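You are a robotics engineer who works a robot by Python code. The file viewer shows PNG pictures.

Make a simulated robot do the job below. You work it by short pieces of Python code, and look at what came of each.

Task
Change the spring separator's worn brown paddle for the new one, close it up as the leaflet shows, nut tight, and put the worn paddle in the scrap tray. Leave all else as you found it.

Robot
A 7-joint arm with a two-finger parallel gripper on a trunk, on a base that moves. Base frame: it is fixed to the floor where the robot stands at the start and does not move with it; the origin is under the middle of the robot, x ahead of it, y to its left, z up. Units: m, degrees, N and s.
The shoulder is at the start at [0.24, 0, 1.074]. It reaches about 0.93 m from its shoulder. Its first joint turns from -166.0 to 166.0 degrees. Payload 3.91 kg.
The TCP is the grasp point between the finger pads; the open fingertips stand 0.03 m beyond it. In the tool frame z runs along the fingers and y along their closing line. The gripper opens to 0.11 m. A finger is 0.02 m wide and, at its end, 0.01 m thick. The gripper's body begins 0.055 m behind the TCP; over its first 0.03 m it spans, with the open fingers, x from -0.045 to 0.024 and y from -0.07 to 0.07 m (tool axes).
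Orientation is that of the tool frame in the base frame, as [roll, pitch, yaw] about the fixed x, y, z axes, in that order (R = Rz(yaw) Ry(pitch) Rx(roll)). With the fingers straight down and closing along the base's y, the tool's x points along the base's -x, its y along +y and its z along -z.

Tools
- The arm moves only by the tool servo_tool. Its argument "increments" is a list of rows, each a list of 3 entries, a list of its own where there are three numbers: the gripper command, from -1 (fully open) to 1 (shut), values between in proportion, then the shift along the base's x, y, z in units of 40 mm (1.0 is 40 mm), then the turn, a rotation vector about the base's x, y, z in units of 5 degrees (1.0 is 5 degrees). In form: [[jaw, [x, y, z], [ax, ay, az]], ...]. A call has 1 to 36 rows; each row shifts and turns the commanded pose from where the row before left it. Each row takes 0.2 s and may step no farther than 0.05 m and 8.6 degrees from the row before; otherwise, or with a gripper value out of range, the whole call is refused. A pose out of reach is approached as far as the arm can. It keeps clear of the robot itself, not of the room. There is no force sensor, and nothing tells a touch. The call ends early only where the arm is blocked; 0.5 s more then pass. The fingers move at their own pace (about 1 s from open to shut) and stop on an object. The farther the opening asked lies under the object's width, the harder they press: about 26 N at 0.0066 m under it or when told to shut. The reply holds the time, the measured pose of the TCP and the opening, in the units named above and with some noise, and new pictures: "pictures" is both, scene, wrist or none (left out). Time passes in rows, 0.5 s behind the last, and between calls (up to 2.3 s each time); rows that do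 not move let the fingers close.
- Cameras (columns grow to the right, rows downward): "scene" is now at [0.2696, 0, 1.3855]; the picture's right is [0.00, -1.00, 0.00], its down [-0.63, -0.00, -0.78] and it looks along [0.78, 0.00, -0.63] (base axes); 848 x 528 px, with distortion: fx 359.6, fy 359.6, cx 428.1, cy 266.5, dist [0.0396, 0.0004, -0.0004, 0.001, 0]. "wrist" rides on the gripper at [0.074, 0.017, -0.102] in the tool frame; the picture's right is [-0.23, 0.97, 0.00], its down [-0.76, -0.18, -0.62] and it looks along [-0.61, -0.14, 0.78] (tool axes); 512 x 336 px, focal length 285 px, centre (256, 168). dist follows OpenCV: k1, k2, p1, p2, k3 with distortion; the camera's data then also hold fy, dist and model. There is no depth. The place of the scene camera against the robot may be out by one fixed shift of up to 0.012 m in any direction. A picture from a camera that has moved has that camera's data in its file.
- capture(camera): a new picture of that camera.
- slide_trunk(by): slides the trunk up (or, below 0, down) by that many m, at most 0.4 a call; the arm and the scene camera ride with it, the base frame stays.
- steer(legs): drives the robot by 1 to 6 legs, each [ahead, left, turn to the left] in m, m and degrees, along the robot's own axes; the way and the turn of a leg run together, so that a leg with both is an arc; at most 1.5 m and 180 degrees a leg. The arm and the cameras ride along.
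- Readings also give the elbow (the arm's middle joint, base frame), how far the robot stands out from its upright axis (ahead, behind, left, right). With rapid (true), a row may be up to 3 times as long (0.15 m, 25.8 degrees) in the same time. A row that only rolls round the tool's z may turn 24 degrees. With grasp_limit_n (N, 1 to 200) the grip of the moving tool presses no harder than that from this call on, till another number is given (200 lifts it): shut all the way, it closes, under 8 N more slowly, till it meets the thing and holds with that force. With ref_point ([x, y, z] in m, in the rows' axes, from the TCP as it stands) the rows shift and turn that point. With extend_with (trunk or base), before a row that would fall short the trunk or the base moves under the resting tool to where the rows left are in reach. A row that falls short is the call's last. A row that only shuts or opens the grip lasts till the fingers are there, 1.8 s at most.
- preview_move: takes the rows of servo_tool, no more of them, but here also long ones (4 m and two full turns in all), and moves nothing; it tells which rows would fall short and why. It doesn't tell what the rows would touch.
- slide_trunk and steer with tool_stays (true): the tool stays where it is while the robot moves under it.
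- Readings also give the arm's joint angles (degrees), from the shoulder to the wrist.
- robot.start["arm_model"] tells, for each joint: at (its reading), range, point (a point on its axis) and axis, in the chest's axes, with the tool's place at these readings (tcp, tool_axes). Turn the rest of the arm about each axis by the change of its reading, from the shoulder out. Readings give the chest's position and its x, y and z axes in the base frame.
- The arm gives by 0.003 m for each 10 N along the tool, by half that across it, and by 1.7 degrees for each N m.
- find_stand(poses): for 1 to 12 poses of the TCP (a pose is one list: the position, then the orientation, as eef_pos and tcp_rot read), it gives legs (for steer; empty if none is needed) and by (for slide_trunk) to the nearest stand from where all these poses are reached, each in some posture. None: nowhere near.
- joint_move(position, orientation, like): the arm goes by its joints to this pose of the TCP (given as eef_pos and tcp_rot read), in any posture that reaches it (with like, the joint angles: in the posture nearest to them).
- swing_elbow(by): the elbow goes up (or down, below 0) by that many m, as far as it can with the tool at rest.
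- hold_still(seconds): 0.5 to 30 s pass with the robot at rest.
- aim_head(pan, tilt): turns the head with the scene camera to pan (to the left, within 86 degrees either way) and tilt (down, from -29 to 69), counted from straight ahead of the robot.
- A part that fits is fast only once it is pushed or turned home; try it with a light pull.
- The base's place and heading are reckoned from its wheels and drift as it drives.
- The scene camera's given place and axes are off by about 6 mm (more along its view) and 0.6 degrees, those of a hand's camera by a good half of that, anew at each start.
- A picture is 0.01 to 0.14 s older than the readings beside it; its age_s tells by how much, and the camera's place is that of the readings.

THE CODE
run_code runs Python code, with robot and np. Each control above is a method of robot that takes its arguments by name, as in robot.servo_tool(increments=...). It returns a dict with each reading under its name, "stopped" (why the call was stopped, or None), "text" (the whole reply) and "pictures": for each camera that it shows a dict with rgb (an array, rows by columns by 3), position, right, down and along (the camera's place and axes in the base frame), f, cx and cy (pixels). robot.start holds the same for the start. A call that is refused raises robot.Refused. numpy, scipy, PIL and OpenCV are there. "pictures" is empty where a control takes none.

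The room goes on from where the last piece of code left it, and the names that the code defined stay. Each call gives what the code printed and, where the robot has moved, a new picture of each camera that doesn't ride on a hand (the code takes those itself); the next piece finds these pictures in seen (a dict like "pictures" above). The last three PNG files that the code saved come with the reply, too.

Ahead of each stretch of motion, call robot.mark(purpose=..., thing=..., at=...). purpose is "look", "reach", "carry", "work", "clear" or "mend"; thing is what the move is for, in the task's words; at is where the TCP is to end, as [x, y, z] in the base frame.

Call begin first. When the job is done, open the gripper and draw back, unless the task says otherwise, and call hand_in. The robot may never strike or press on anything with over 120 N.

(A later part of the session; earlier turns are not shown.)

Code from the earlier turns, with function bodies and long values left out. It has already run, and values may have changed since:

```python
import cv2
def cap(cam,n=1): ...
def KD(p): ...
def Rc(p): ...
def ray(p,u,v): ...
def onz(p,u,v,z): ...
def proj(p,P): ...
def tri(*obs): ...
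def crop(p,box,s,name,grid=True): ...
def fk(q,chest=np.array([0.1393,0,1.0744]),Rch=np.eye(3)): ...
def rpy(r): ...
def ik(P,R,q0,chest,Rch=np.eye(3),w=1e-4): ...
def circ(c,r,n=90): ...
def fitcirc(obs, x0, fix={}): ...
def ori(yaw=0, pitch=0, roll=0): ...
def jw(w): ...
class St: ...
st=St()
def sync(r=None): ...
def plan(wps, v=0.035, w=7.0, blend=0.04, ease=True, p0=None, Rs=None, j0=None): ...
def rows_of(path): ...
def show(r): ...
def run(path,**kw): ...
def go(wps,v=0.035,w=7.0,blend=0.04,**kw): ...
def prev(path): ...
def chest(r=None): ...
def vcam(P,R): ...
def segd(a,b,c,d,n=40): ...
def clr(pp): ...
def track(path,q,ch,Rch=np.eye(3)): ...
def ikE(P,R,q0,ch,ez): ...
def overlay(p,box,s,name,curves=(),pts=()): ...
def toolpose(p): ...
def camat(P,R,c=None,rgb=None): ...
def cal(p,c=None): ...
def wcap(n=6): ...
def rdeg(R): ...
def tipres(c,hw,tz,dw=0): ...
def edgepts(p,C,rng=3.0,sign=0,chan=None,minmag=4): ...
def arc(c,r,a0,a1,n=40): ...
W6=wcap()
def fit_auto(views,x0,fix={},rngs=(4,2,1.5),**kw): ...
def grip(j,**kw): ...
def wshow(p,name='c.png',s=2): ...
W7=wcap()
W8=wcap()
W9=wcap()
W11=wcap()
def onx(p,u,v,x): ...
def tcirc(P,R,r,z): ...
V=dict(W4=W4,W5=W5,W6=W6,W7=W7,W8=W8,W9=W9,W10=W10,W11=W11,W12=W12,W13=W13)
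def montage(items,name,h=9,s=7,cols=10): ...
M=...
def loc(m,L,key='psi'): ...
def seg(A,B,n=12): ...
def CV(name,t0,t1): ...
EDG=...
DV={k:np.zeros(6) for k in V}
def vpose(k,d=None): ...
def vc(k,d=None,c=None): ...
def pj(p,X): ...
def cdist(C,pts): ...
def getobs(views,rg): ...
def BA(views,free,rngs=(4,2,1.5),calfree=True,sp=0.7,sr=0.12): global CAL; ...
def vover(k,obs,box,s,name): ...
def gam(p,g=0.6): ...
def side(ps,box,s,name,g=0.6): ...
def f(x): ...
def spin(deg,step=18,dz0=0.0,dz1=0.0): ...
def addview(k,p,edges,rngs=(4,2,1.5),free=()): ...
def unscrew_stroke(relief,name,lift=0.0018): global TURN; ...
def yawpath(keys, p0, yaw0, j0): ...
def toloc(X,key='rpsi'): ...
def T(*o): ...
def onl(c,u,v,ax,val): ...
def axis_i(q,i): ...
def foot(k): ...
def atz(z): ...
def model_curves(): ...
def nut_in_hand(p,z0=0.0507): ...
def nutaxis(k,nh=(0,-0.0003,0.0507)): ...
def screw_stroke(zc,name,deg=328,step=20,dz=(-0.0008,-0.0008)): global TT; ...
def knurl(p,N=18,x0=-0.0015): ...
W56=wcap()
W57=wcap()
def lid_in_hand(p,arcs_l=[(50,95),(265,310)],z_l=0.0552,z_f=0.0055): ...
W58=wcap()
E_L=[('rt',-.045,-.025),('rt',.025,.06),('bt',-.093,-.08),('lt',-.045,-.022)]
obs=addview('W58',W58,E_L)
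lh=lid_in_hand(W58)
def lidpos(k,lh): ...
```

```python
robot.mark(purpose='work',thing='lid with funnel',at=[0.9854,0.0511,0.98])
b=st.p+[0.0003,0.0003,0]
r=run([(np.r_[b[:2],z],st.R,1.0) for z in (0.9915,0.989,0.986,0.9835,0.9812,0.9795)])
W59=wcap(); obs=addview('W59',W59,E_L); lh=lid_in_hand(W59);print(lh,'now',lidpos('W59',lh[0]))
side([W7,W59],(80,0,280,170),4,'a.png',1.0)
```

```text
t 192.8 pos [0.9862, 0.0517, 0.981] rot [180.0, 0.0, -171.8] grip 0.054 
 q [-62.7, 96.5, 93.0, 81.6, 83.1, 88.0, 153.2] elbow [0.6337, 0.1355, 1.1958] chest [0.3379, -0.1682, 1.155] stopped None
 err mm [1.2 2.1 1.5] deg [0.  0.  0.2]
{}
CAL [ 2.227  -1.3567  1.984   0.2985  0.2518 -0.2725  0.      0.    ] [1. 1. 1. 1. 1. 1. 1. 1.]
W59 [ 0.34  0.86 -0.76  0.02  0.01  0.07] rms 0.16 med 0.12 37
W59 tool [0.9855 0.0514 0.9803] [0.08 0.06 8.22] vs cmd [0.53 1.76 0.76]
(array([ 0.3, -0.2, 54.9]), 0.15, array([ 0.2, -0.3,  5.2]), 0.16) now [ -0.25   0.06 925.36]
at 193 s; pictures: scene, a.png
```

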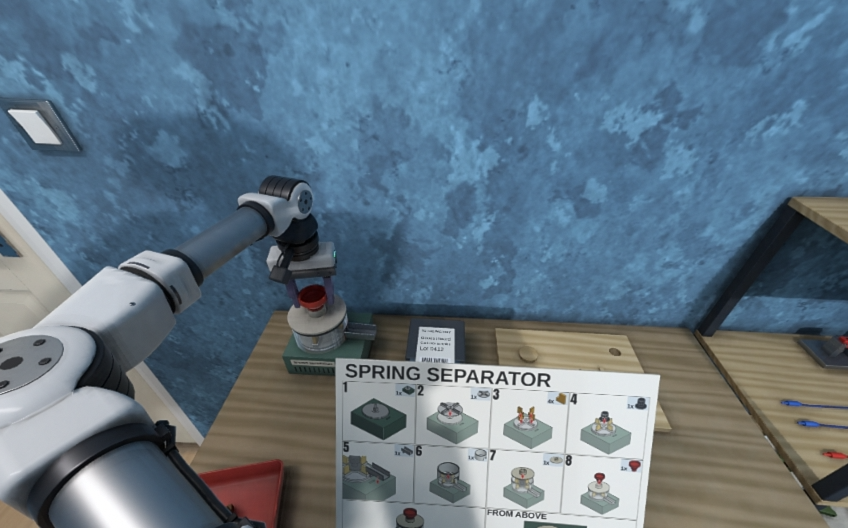

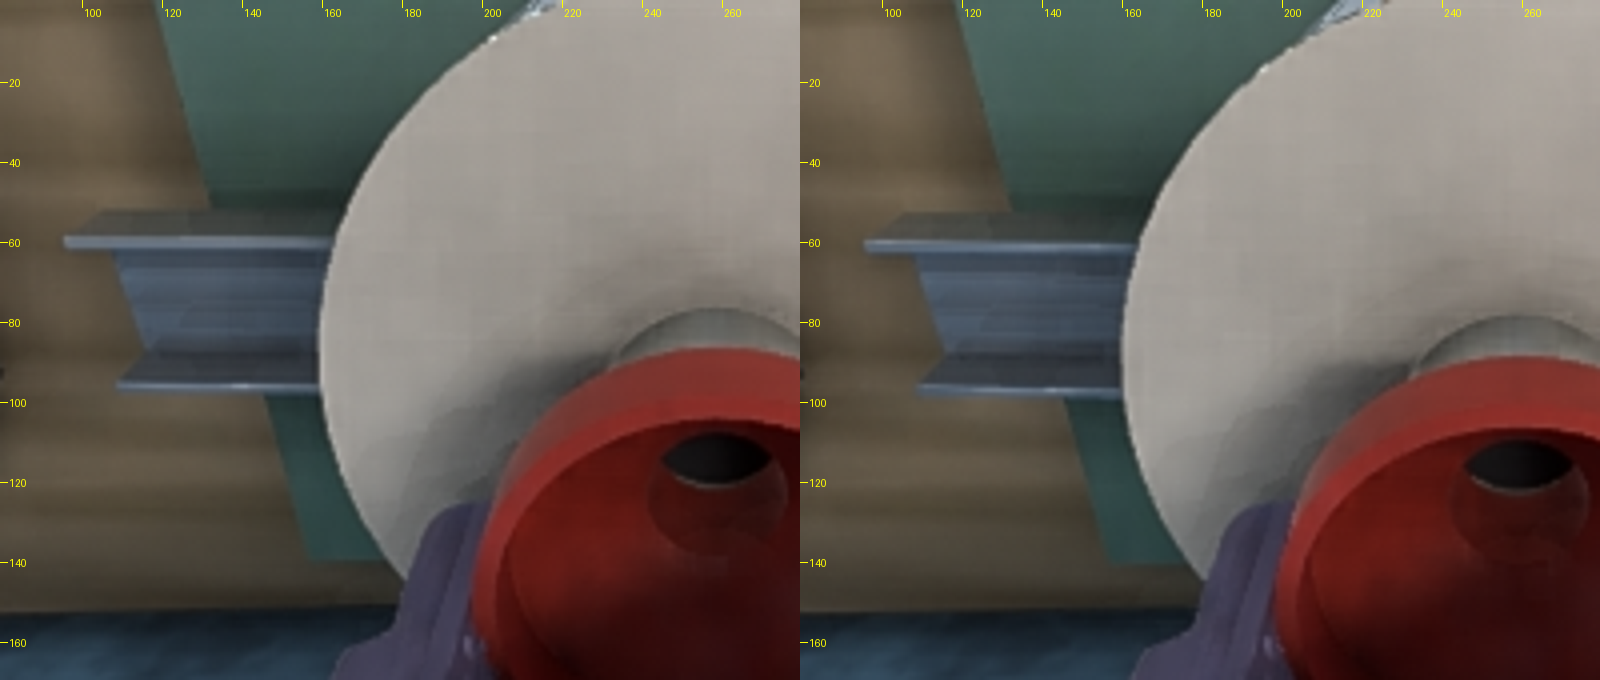

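```python
r=run([atz(0.978),atz(0.9765)])
W60=wcap(); addview('W60',W60,E_L); lh=lid_in_hand(W60);print(lh,'now',lidpos('W60',lh[0]))
r=run([atz(0.979),atz(0.981),atz(0.9824)])
W61=wcap(); addview('W61',W61,E_L); lh=lid_in_hand(W61);print(lh,'now',lidpos('W61',lh[0]))
side([W60,W61],(80,0,280,170),4,'a.png',1.0)
```

```text
t 193.4 pos [0.9862, 0.0517, 0.981] rot [180.0, 0.1, -171.8] grip 0.054 
 q [-62.7, 96.4, 93.0, 81.6, 83.2, 87.9, 153.2] elbow [0.6337, 0.1355, 1.1958] chest [0.3377, -0.17, 1.1551] stopped None
 err mm [1.2 2.1 4.5] deg [ 0.01 -0.1   0.2 ]
{}
CAL [ 2.227  -1.3567  1.984   0.2985  0.2518 -0.2725  0.      0.    ] [1. 1. 1. 1. 1. 1. 1. 1.]
W60 [ 0.07  0.85 -0.66  0.03  0.01  0.04] rms 0.16 med 0.08 37
W60 tool [0.9853 0.0513 0.9804] [ 0.11 -0.02  8.2 ] vs cmd [0.31 1.72 3.87]
(array([ 0.3, -0.2, 54.8]), 0.13, array([ 0.3, -0.3,  5.1]), 0.16) now [ -0.39   0.06 925.57]
t 194.3 pos [0.9862, 0.0513, 0.9812] rot [180.0, 0.0, -171.8] grip 0.054 
 q [-62.8, 96.6, 93.0, 81.7, 83.1, 88.0, 153.1] elbow [0.6337, 0.1355, 1.1958] chest [0.3377, -0.1687, 1.1545] stopped None
 err mm [ 1.2  1.7 -1.2] deg [0.  0.  0.2]
{}
CAL [ 2.227  -1.3567  1.984   0.2985  0.2518 -0.2725  0.      0.    ] [1. 1. 1. 1. 1. 1. 1. 1.]
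W61 [ 0.07  0.83 -0.76  0.02  0.    0.01] rms 0.17 med 0.08 37
W61 tool [0.9854 0.0509 0.9807] [0.08 0.08 8.14] vs cmd [ 0.41  1.31 -1.68]
(array([ 0.3, -0.2, 54.8]), 0.15, array([ 0.4, -0.2,  5.1]), 0.16) now [ -0.39  -0.39 925.92]
at 194 s; pictures: scene, a.png
```

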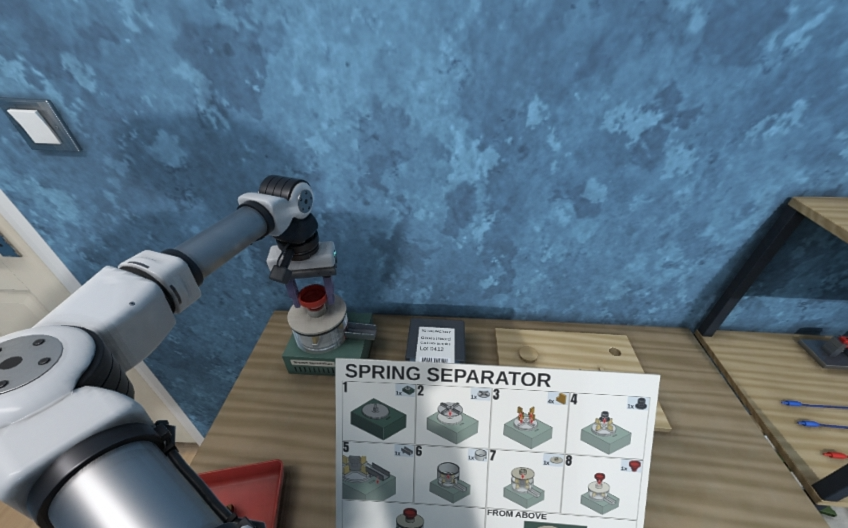

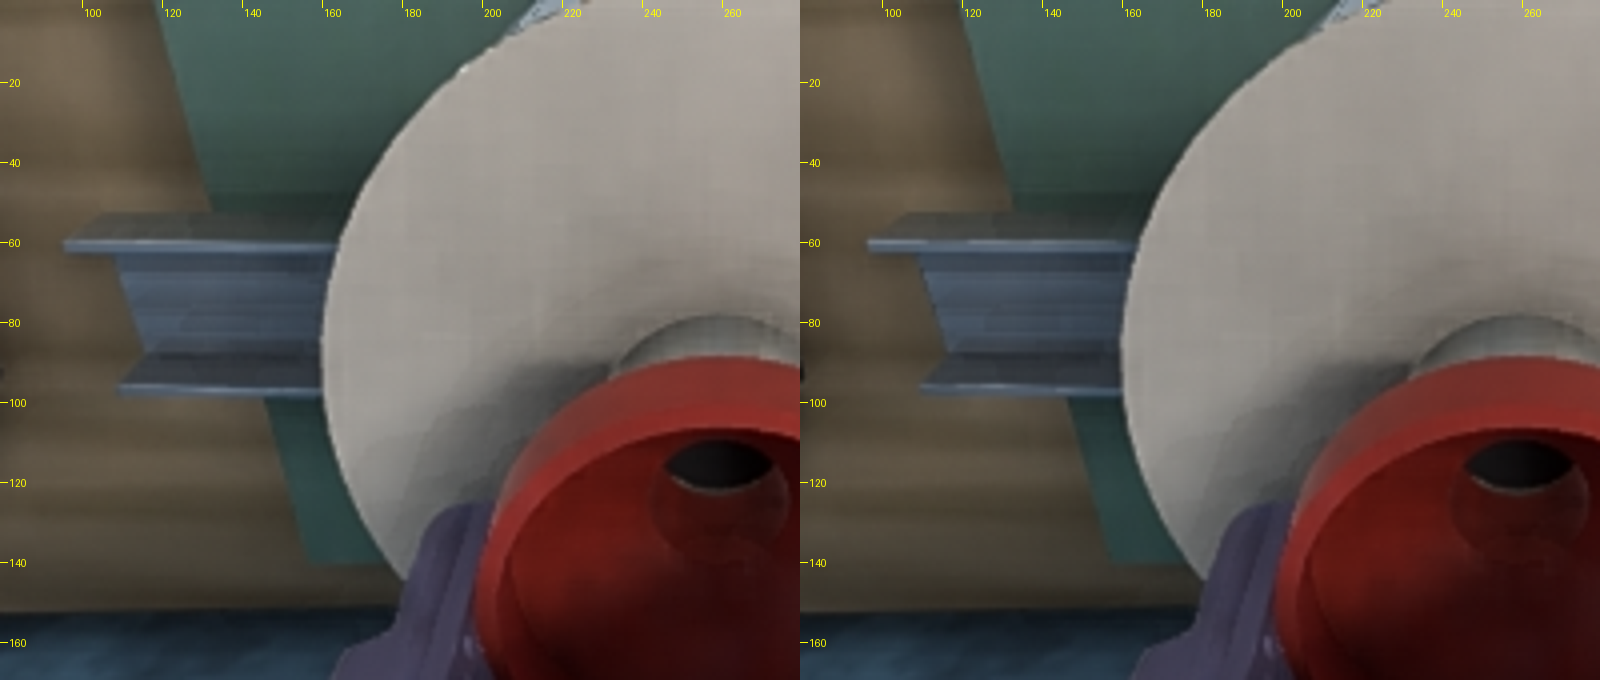

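```python
r=run([atz(0.9832)])
W62=wcap(); addview('W62',W62,E_L); lh=lid_in_hand(W62);print(lh,'now',lidpos('W62',lh[0]))
def shift(a,b,box):
    A=cv2.cvtColor(a['rgb'],cv2.COLOR_RGB2GRAY).astype(np.float32);B=cv2.cvtColor(b['rgb'],cv2.COLOR_RGB2GRAY).astype(np.float32)
    x0,y0,x1,y1=box;w=np.eye(2,3,dtype=np.float32)
    _,w=cv2.findTransformECC(A[y0:y1,x0:x1].copy(),B[y0:y1,x0:x1].copy(),w,cv2.MOTION_TRANSLATION,(3,100,1e-6),None,1);return w[:,2].round(2)
for p in (W59,W61,W62): print('chute',shift(W60,p,(85,45,150,105)),'table corner',shift(W60,p,(385,110,430,160)))
side([W60,W61,W62],(190,0,240,30),10,'a.png',1.0);side([W60,W61,W62],(285,0,335,30),10,'b.png',1.0)
```

```text
t 194.9 pos [0.9862, 0.0506, 0.9825] rot [180.0, 0.0, -171.8] grip 0.054 
 q [-62.7, 96.6, 92.9, 81.7, 83.0, 88.1, 153.1] elbow [0.6335, 0.1334, 1.1934] chest [0.3377, -0.1687, 1.1546] stopped None
 err mm [ 1.2  1.  -0.7] deg [0.  0.  0.2]
{}
CAL [ 2.227  -1.3567  1.984   0.2985  0.2518 -0.2725  0.      0.    ] [1. 1. 1. 1. 1. 1. 1. 1.]
W62 [ 0.01 -0.42  0.19 -0.01 -0.01 -0.02] rms 0.16 med 0.09 37
W62 tool [0.9857 0.0513 0.9816] [-0.02  0.1   8.19] vs cmd [ 0.72  1.74 -1.55]
(array([ 0.3, -0.2, 54.8]), 0.15, array([ 0.4, -0.2,  5.1]), 0.15) now [ -0.09  -0.06 926.85]
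chute [-0.11  0.17] table corner [0.08 0.21]
chute [ 0.77 -0.21] table corner [0.31 0.02]
chute [ 0.99 -0.6 ] table corner [-0.41 -0.43]
at 195 s; pictures: scene, a.png, b.png
```

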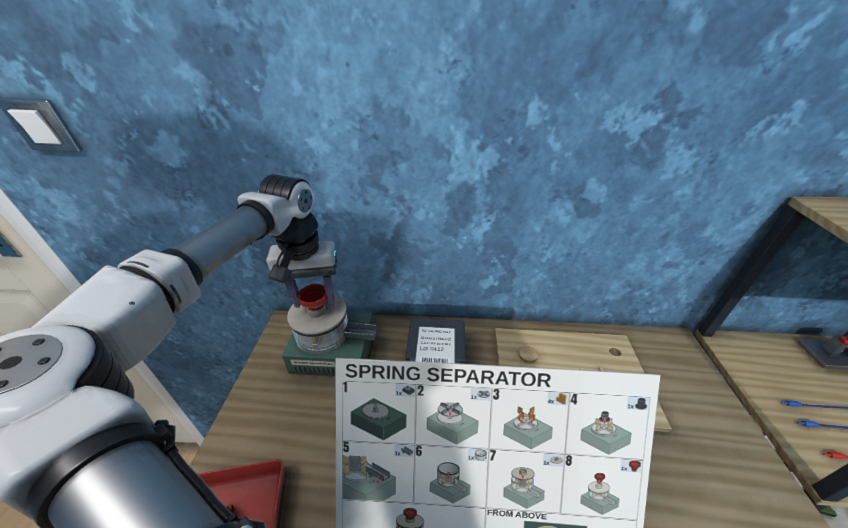

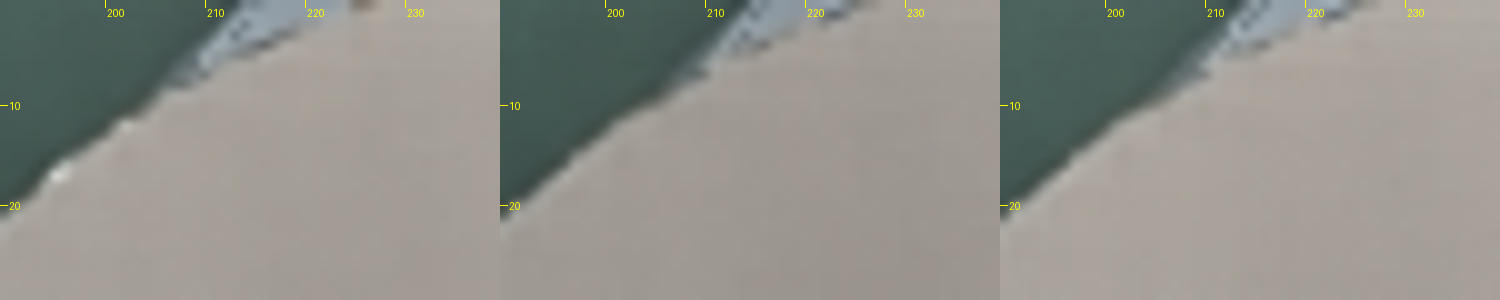

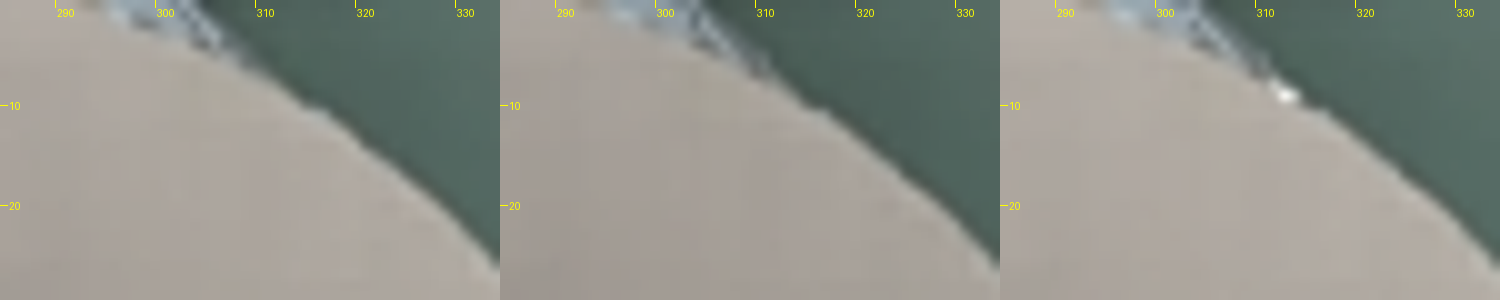

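```python
items=[]
for k in ('W12','W13','W14','W18','U5a','W24','W25','W26','W27','W35','W36','W37','W38','W39','W40','W41','W42','W43','W49','W51','W56'):
    c=vc(k);items.append((k,c,proj(c,loc(M,[(-0.0478,0,0.878)],'rpsi'))[0]))
montage(items,'a.png',h=13,s=8,cols=7)
for k in ('W5','W6','W7'):
    c=vc(k);x,e,_=fit_auto([(c,[(100,135),(225,290)] if k!='W5' else [(50,130),(230,310)])],[M['cx'],M['cy'],M['lz'],M['lr']],{3:M['lr'],2:M['lz']},rngs=(3,1.5));print(k,((x[:3]-[M['cx'],M['cy'],0])*1e3).round(2),e)
```

```text
W5 [  0.04  -0.03 925.77] 0.14595303759415873
W6 [  0.12  -0.02 925.77] 0.34528210421666483
W7 [  0.02  -0.03 925.77] 0.1353100805648588
at 195 s; pictures: a.png
```

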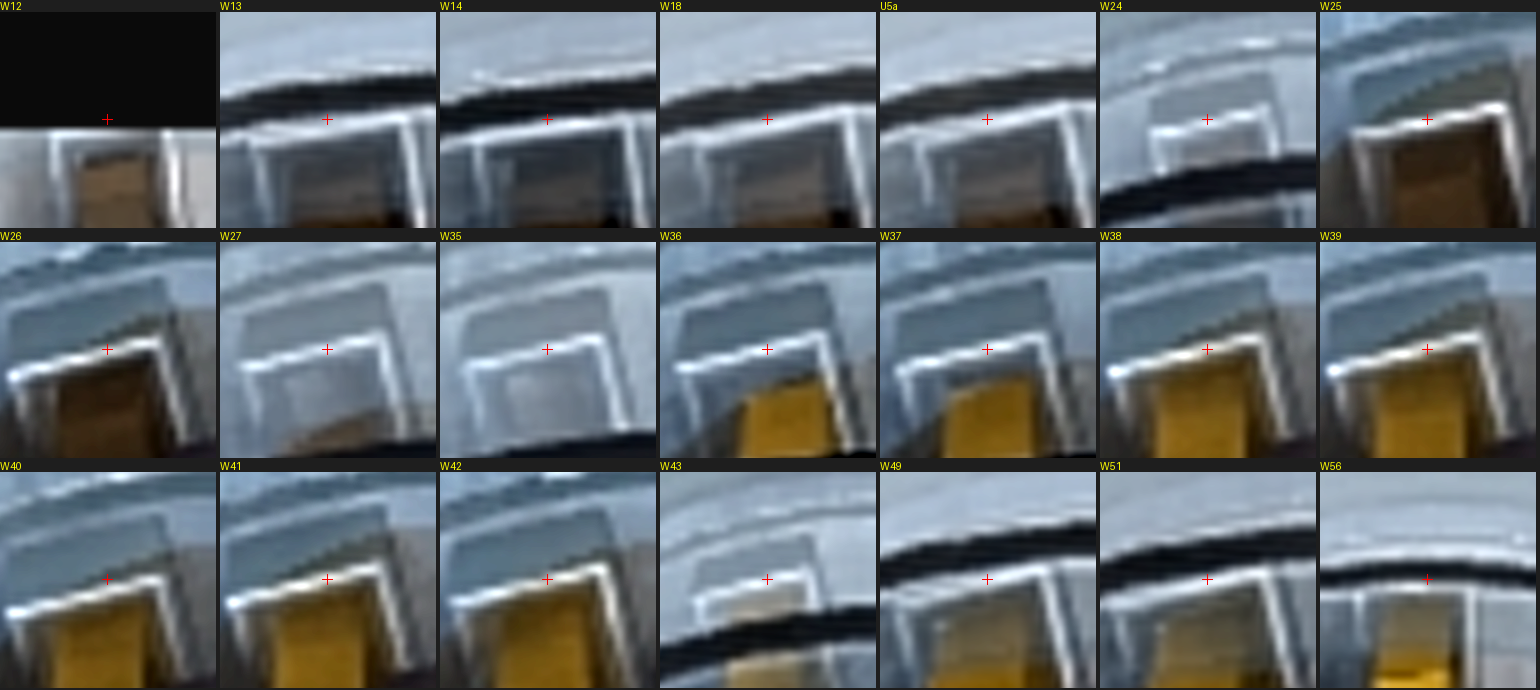

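```python
def lid_free(p):
    c=camat(np.zeros(3),np.eye(3),None,p['rgb'])
    xl,e,_=fit_auto([(c,[(45,80),(-80,-40)])],[0,0,0.0552,M['lr']],{3:M['lr']},rngs=(5,2,1.5));return xl[:3]*1e3
E_L2=[('rt',-.045,-.025),('rt',.025,.048),('lt',-.045,-.022)]
import io,contextlib
for k,p in dict(W6=W6,W7=W7,W59=W59,W60=W60,W61=W61,W62=W62).items():
    V[k+'y']=p;DV[k+'y']=np.zeros(6);EDG[k+'y']=E_L2
    with contextlib.redirect_stdout(io.StringIO()): BA([k+'y'],[],calfree=False,sp=1.5,sr=0.15)
    print(k,lid_free(p).round(2),lidpos(k+'y',lid_free(p)))
print('W6->W7 chute',shift(W6,W7,(85,45,150,105)),'lid left edge',shift(W6,W7,(155,40,200,56)),'table',shift(W6,W7,(0,100,100,170)),'neck',shift(W6,W7,(230,70,290,100)),'ring foot',shift(W6,W7,(205,0,222,4)) if 0 else '')
side([W6,W7],(190,0,240,30),14,'a.png',1.0);side([W6,W7],(285,0,335,30),14,'b.png',1.0)
```

```text
W6 [ 1.17  0.45 55.26] [ -0.09  -0.02 925.61]
W7 [ 1.12 -0.41 55.31] [ -0.18  -0.47 925.6 ]
W59 [ 0.33 -0.22 55.01] [ -0.55   0.05 925.21]
W60 [ 0.34 -0.19 54.84] [ -0.44   0.06 925.52]
W61 [ 0.35 -0.2  54.79] [ -0.45  -0.4  925.94]
W62 [ 0.34 -0.19 54.74] [ -0.17  -0.07 926.86]
W6->W7 chute [-0.31  0.28] lid left edge [-1.14 -0.24] table [-0.1   0.27] neck [-2.2   0.66] ring foot
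at 195 s; pictures: a.png, b.png
```

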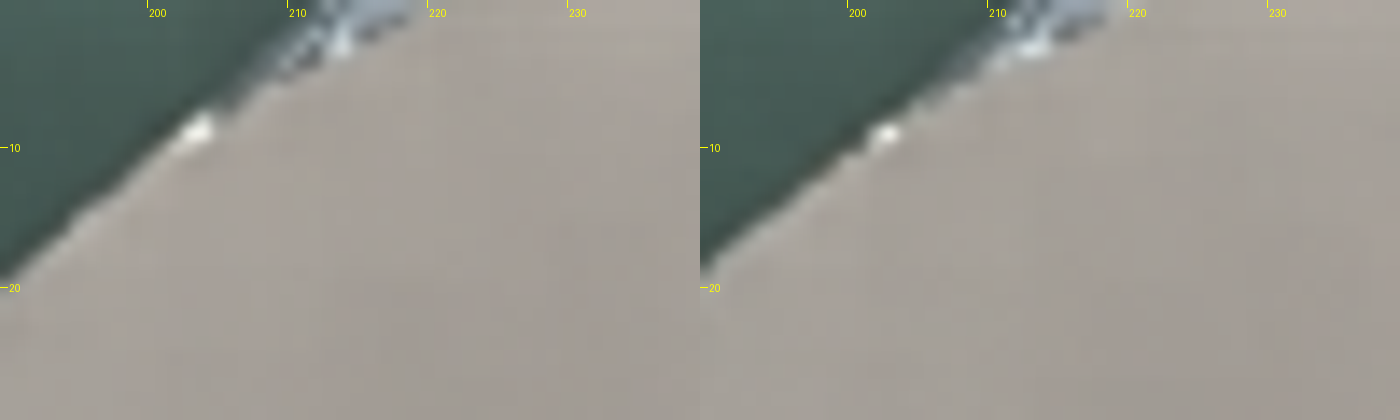

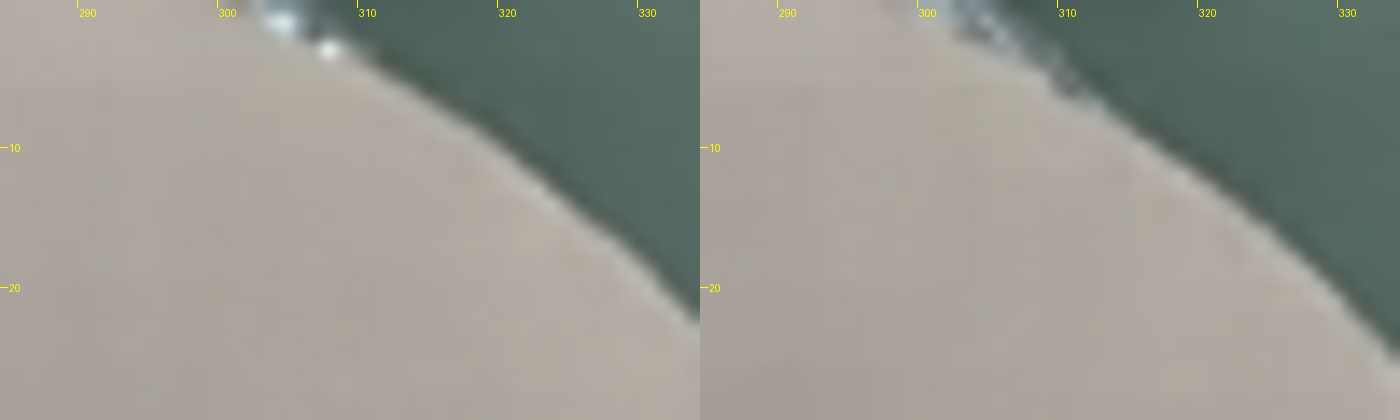

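```python
r=run([atz(z) for z in (0.986,0.989,0.989,0.986,0.983,0.980,0.977,0.9738,0.9738)])
W63=wcap(); addview('W63',W63,E_L); lh=lid_in_hand(W63);print(lh,'pressed',lidpos('W63',lh[0]))
r=run([atz(z) for z in (0.978,0.981,0.983)])
W64=wcap(); addview('W64',W64,E_L); lh=lid_in_hand(W64);print(lh,'pulled',lidpos('W64',lh[0]))
```

```text
t 196.8 pos [0.9847, 0.0514, 0.9808] rot [-180.0, 0.1, -171.8] grip 0.054 
 q [-62.6, 96.4, 93.1, 81.5, 83.3, 87.8, 153.2] elbow [0.6327, 0.1351, 1.1933] chest [0.3372, -0.1684, 1.1551] stopped None
 err mm [-0.3  1.8  7. ] deg [ 0.01 -0.1   0.2 ]
{}
CAL [ 2.227  -1.3567  1.984   0.2985  0.2518 -0.2725  0.      0.    ] [1. 1. 1. 1. 1. 1. 1. 1.]
W63 [-0.02  0.64 -0.19  0.02  0.02  0.02] rms 0.18 med 0.08 37
W63 tool [0.9856 0.0513 0.9804] [ 0.04 -0.18  8.32] vs cmd [0.65 1.7  6.57]
(array([ 0.5, -0.2, 54.8]), 0.16, array([ 0.4, -0.2,  5.1]), 0.19) pressed [ -0.09  -0.06 925.57]
t 197.7 pos [0.9849, 0.0501, 0.9821] rot [180.0, 0.0, -171.9] grip 0.054 
 q [-62.6, 96.7, 92.9, 81.7, 83.0, 88.1, 153.0] elbow [0.6329, 0.1335, 1.1948] chest [0.3385, -0.1683, 1.1546] stopped None
 err mm [-0.1  0.5 -0.9] deg [0.  0.  0.1]
{}
CAL [ 2.227  -1.3567  1.984   0.2985  0.2518 -0.2725  0.      0.    ] [1. 1. 1. 1. 1. 1. 1. 1.]
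W64 [-0.58  0.38  0.15  0.01  0.01 -0.03] rms 0.36 med 0.15 37
W64 tool [0.9862 0.0503 0.9817] [0.05 0.1  8.22] vs cmd [ 1.16  0.66 -1.27]
(array([ 0.5, -0.2, 54.8]), 0.14, array([ 0.4, -0.2,  5.1]), 0.14) pulled [  0.15  -1.1  926.93]
at 198 s; pictures: scene
```

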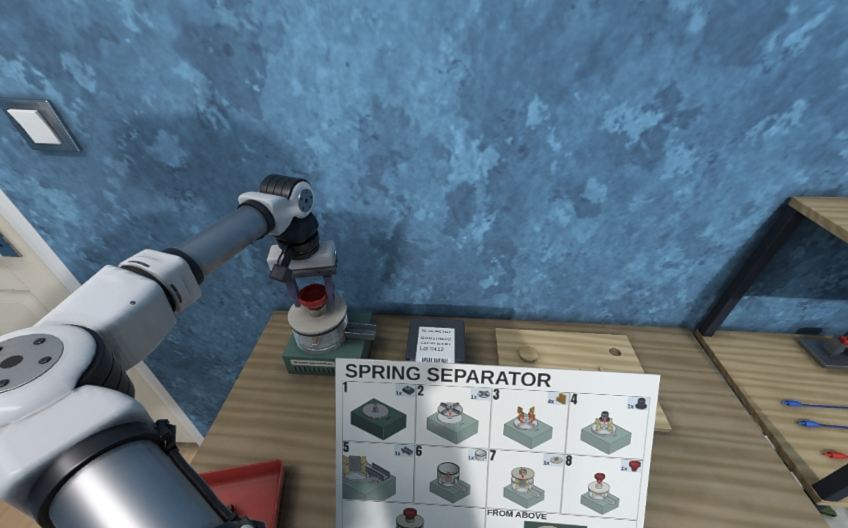

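```python
b=st.p+[0,0.0004,0]
r=run([(np.r_[b[:2],z],st.R,1.0) for z in (0.986,0.989,0.989,0.986,0.983,0.980,0.9775,0.9775,0.9795,0.9805)])
W65=wcap(); addview('W65',W65,E_L); lh=lid_in_hand(W65);print(lh,'seated',lidpos('W65',lh[0]))
```

```text
t 200.1 pos [0.9858, 0.0512, 0.9799] rot [180.0, 0.0, -171.9] grip 0.054 
 q [-62.8, 96.6, 93.0, 81.8, 83.1, 87.9, 153.0] elbow [0.632, 0.1329, 1.195] chest [0.3385, -0.1683, 1.1547] stopped None
 err mm [ 0.8  1.2 -0.6] deg [0.  0.  0.1]
{}
CAL [ 2.227  -1.3567  1.984   0.2985  0.2518 -0.2725  0.      0.    ] [1. 1. 1. 1. 1. 1. 1. 1.]
W65 [-1.46  0.69 -1.07  0.03  0.03 -0.04] rms 0.17 med 0.1 37
W65 tool [0.9853 0.0507 0.9803] [0.03 0.01 8.21] vs cmd [ 0.29  0.73 -0.23]
(array([ 0.4, -0.2, 54.8]), 0.14, array([ 0.4, -0.2,  5.1]), 0.14) seated [ -0.53  -0.63 925.47]
at 200 s; pictures: scene
```

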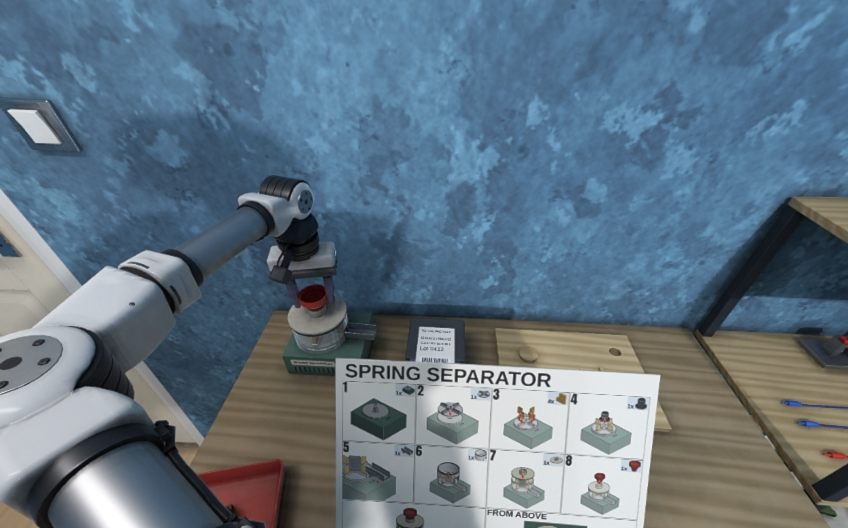

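```python
robot.mark(purpose='clear',thing='lid with funnel',at=[0.86,0.09,1.12])
r=grip(jw(0.08))
r=go([((st.p[0],st.p[1],1.04),None,jw(0.095)),((0.86,0.09,1.12),ori(8),-1.0)],v=0.035,blend=0.03)
W66=wcap(); wshow(W66,'b.png',3)
obs=addview('W66',W66,[('ft',-.09,.06),('fb',-.09,.06),('rt',-.06,-.025),('lt',-.06,-.02),('frv',.805,.85)])
c=vc('W66')
xl,e,_=fit_auto([(c,[(60,130),(230,300)])],[M['cx'],M['cy'],M['lz'],M['lr']],{3:M['lr']},rngs=(3,1.5));print('lid',((xl[:3]-[M['cx'],M['cy'],0])*1e3).round(1),e)
overlay(c,(150,70,330,230),6,'a.png',[circ((M['cx'],M['cy'],M['lz']),M['lr']),circ((M['cx'],M['cy'],M['fz']),M['fr'])])
Sf=cap('scene',10); crop(Sf,(160,270,680,528),3,'c.png',False)
```

```text
t 200.9 pos [0.9839, 0.0512, 0.9805] rot [180.0, 0.0, -171.9] grip 0.08 
 q [-62.8, 96.5, 93.0, 81.7, 83.1, 88.0, 153.2] elbow [0.632, 0.1329, 1.195] chest [0.3384, -0.1683, 1.1547] stopped None
 err mm [-1.1  1.2  0. ] deg [0.  0.  0.1]
t 203.2 pos [0.8608, 0.0921, 1.1176] rot [179.7, 0.1, -171.6] grip 0.11 
 q [-83.2, 106.4, 79.2, 98.5, 72.3, 97.8, 153.7] elbow [0.5136, 0.1674, 1.2626] chest [0.3384, -0.1683, 1.1547] stopped None
 err mm [ 0.8  2.1 -2.4] deg [ 0.31 -0.06  0.4 ]
cam-derived [0.862  0.0902 1.1179] [ 0.32 -0.17  8.19]  vs cmd mm [ 2.   0.2 -2.1]
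{}
CAL [ 2.227  -1.3567  1.984   0.2985  0.2518 -0.2725  0.      0.    ] [1. 1. 1. 1. 1. 1. 1. 1.]
W66 [-0.52  0.49  0.08  0.02  0.08  0.01] rms 0.2 med 0.15 49
W66 tool [0.8614 0.0907 1.1179] [ 0.35 -0.09  8.2 ] vs cmd [ 1.45  0.74 -2.06]
lid [ -3.2   0.5 927.3] 0.5044568311899846
at 203 s; pictures: scene, b.png, a.png, c.png
```

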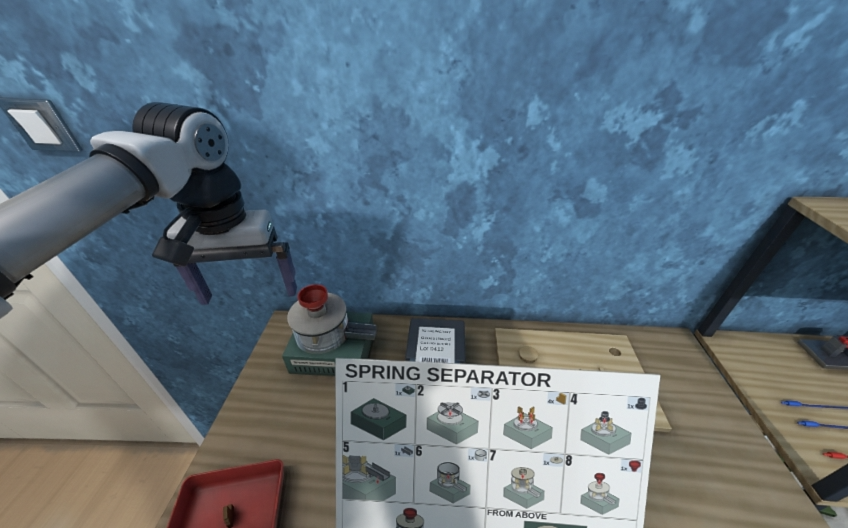

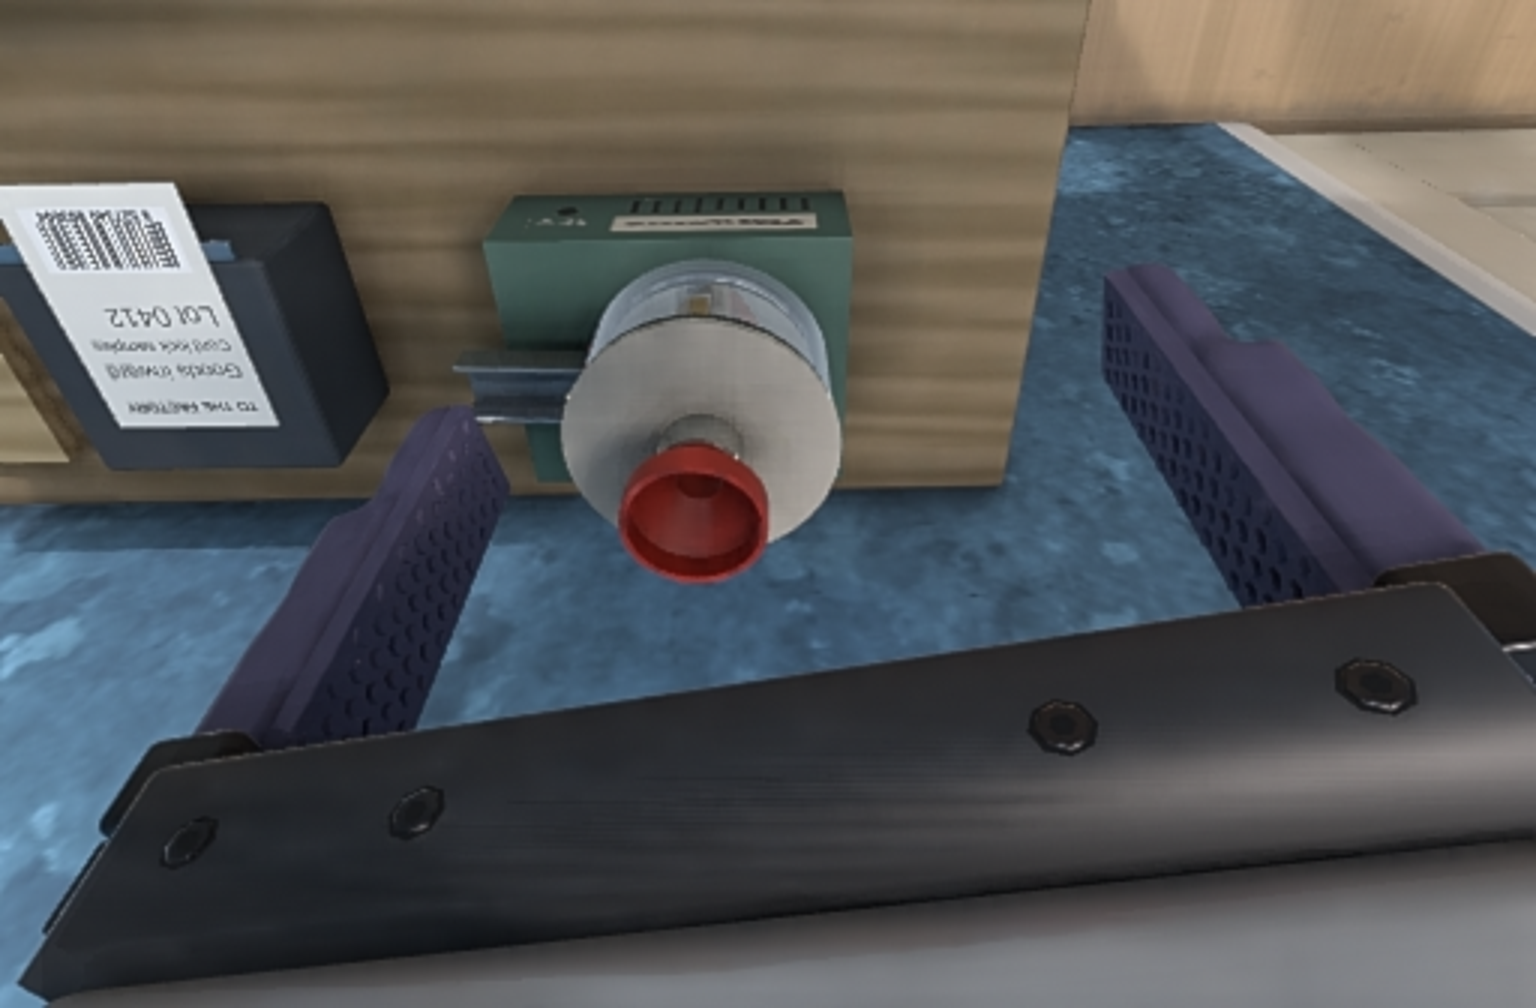

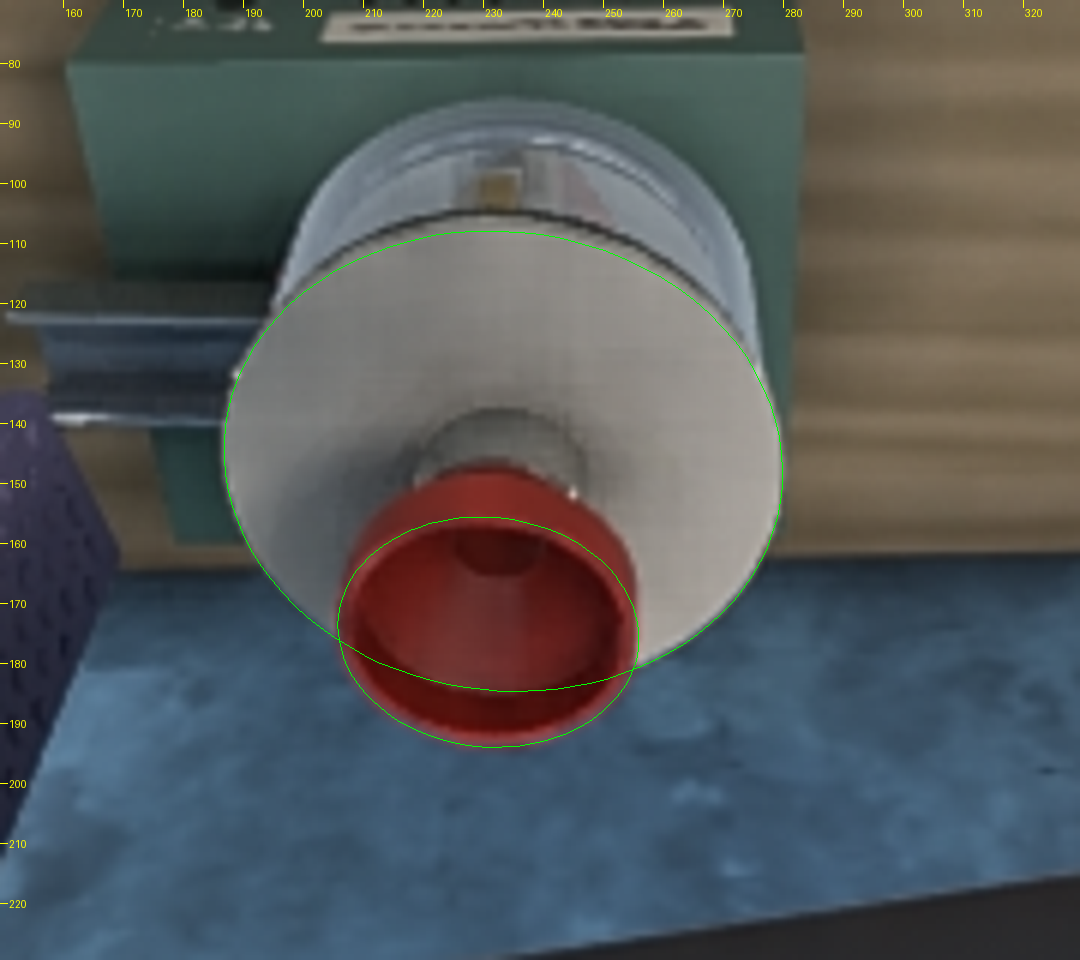

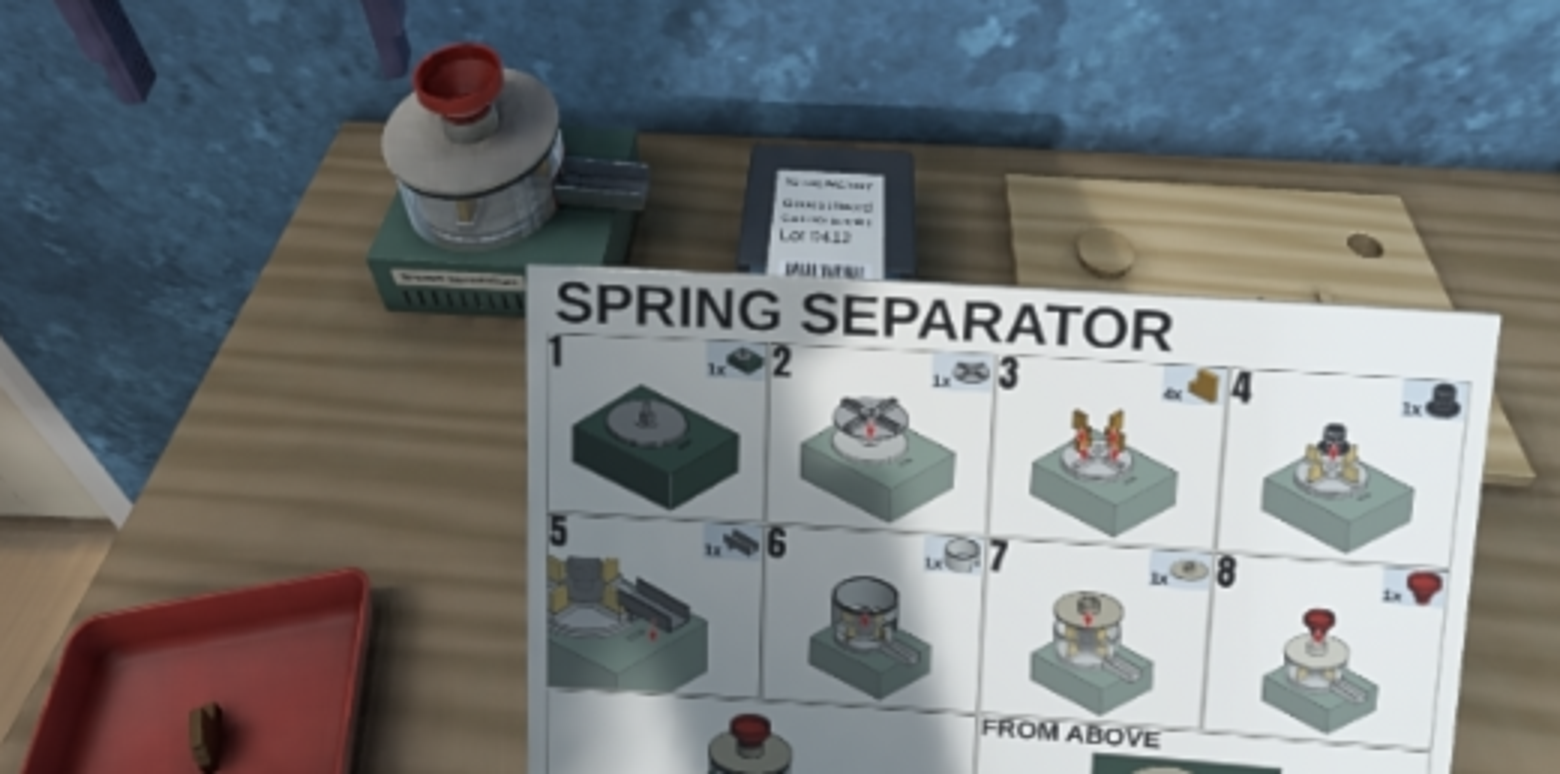

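Request:
hand_in()

```text
Handed in.
```

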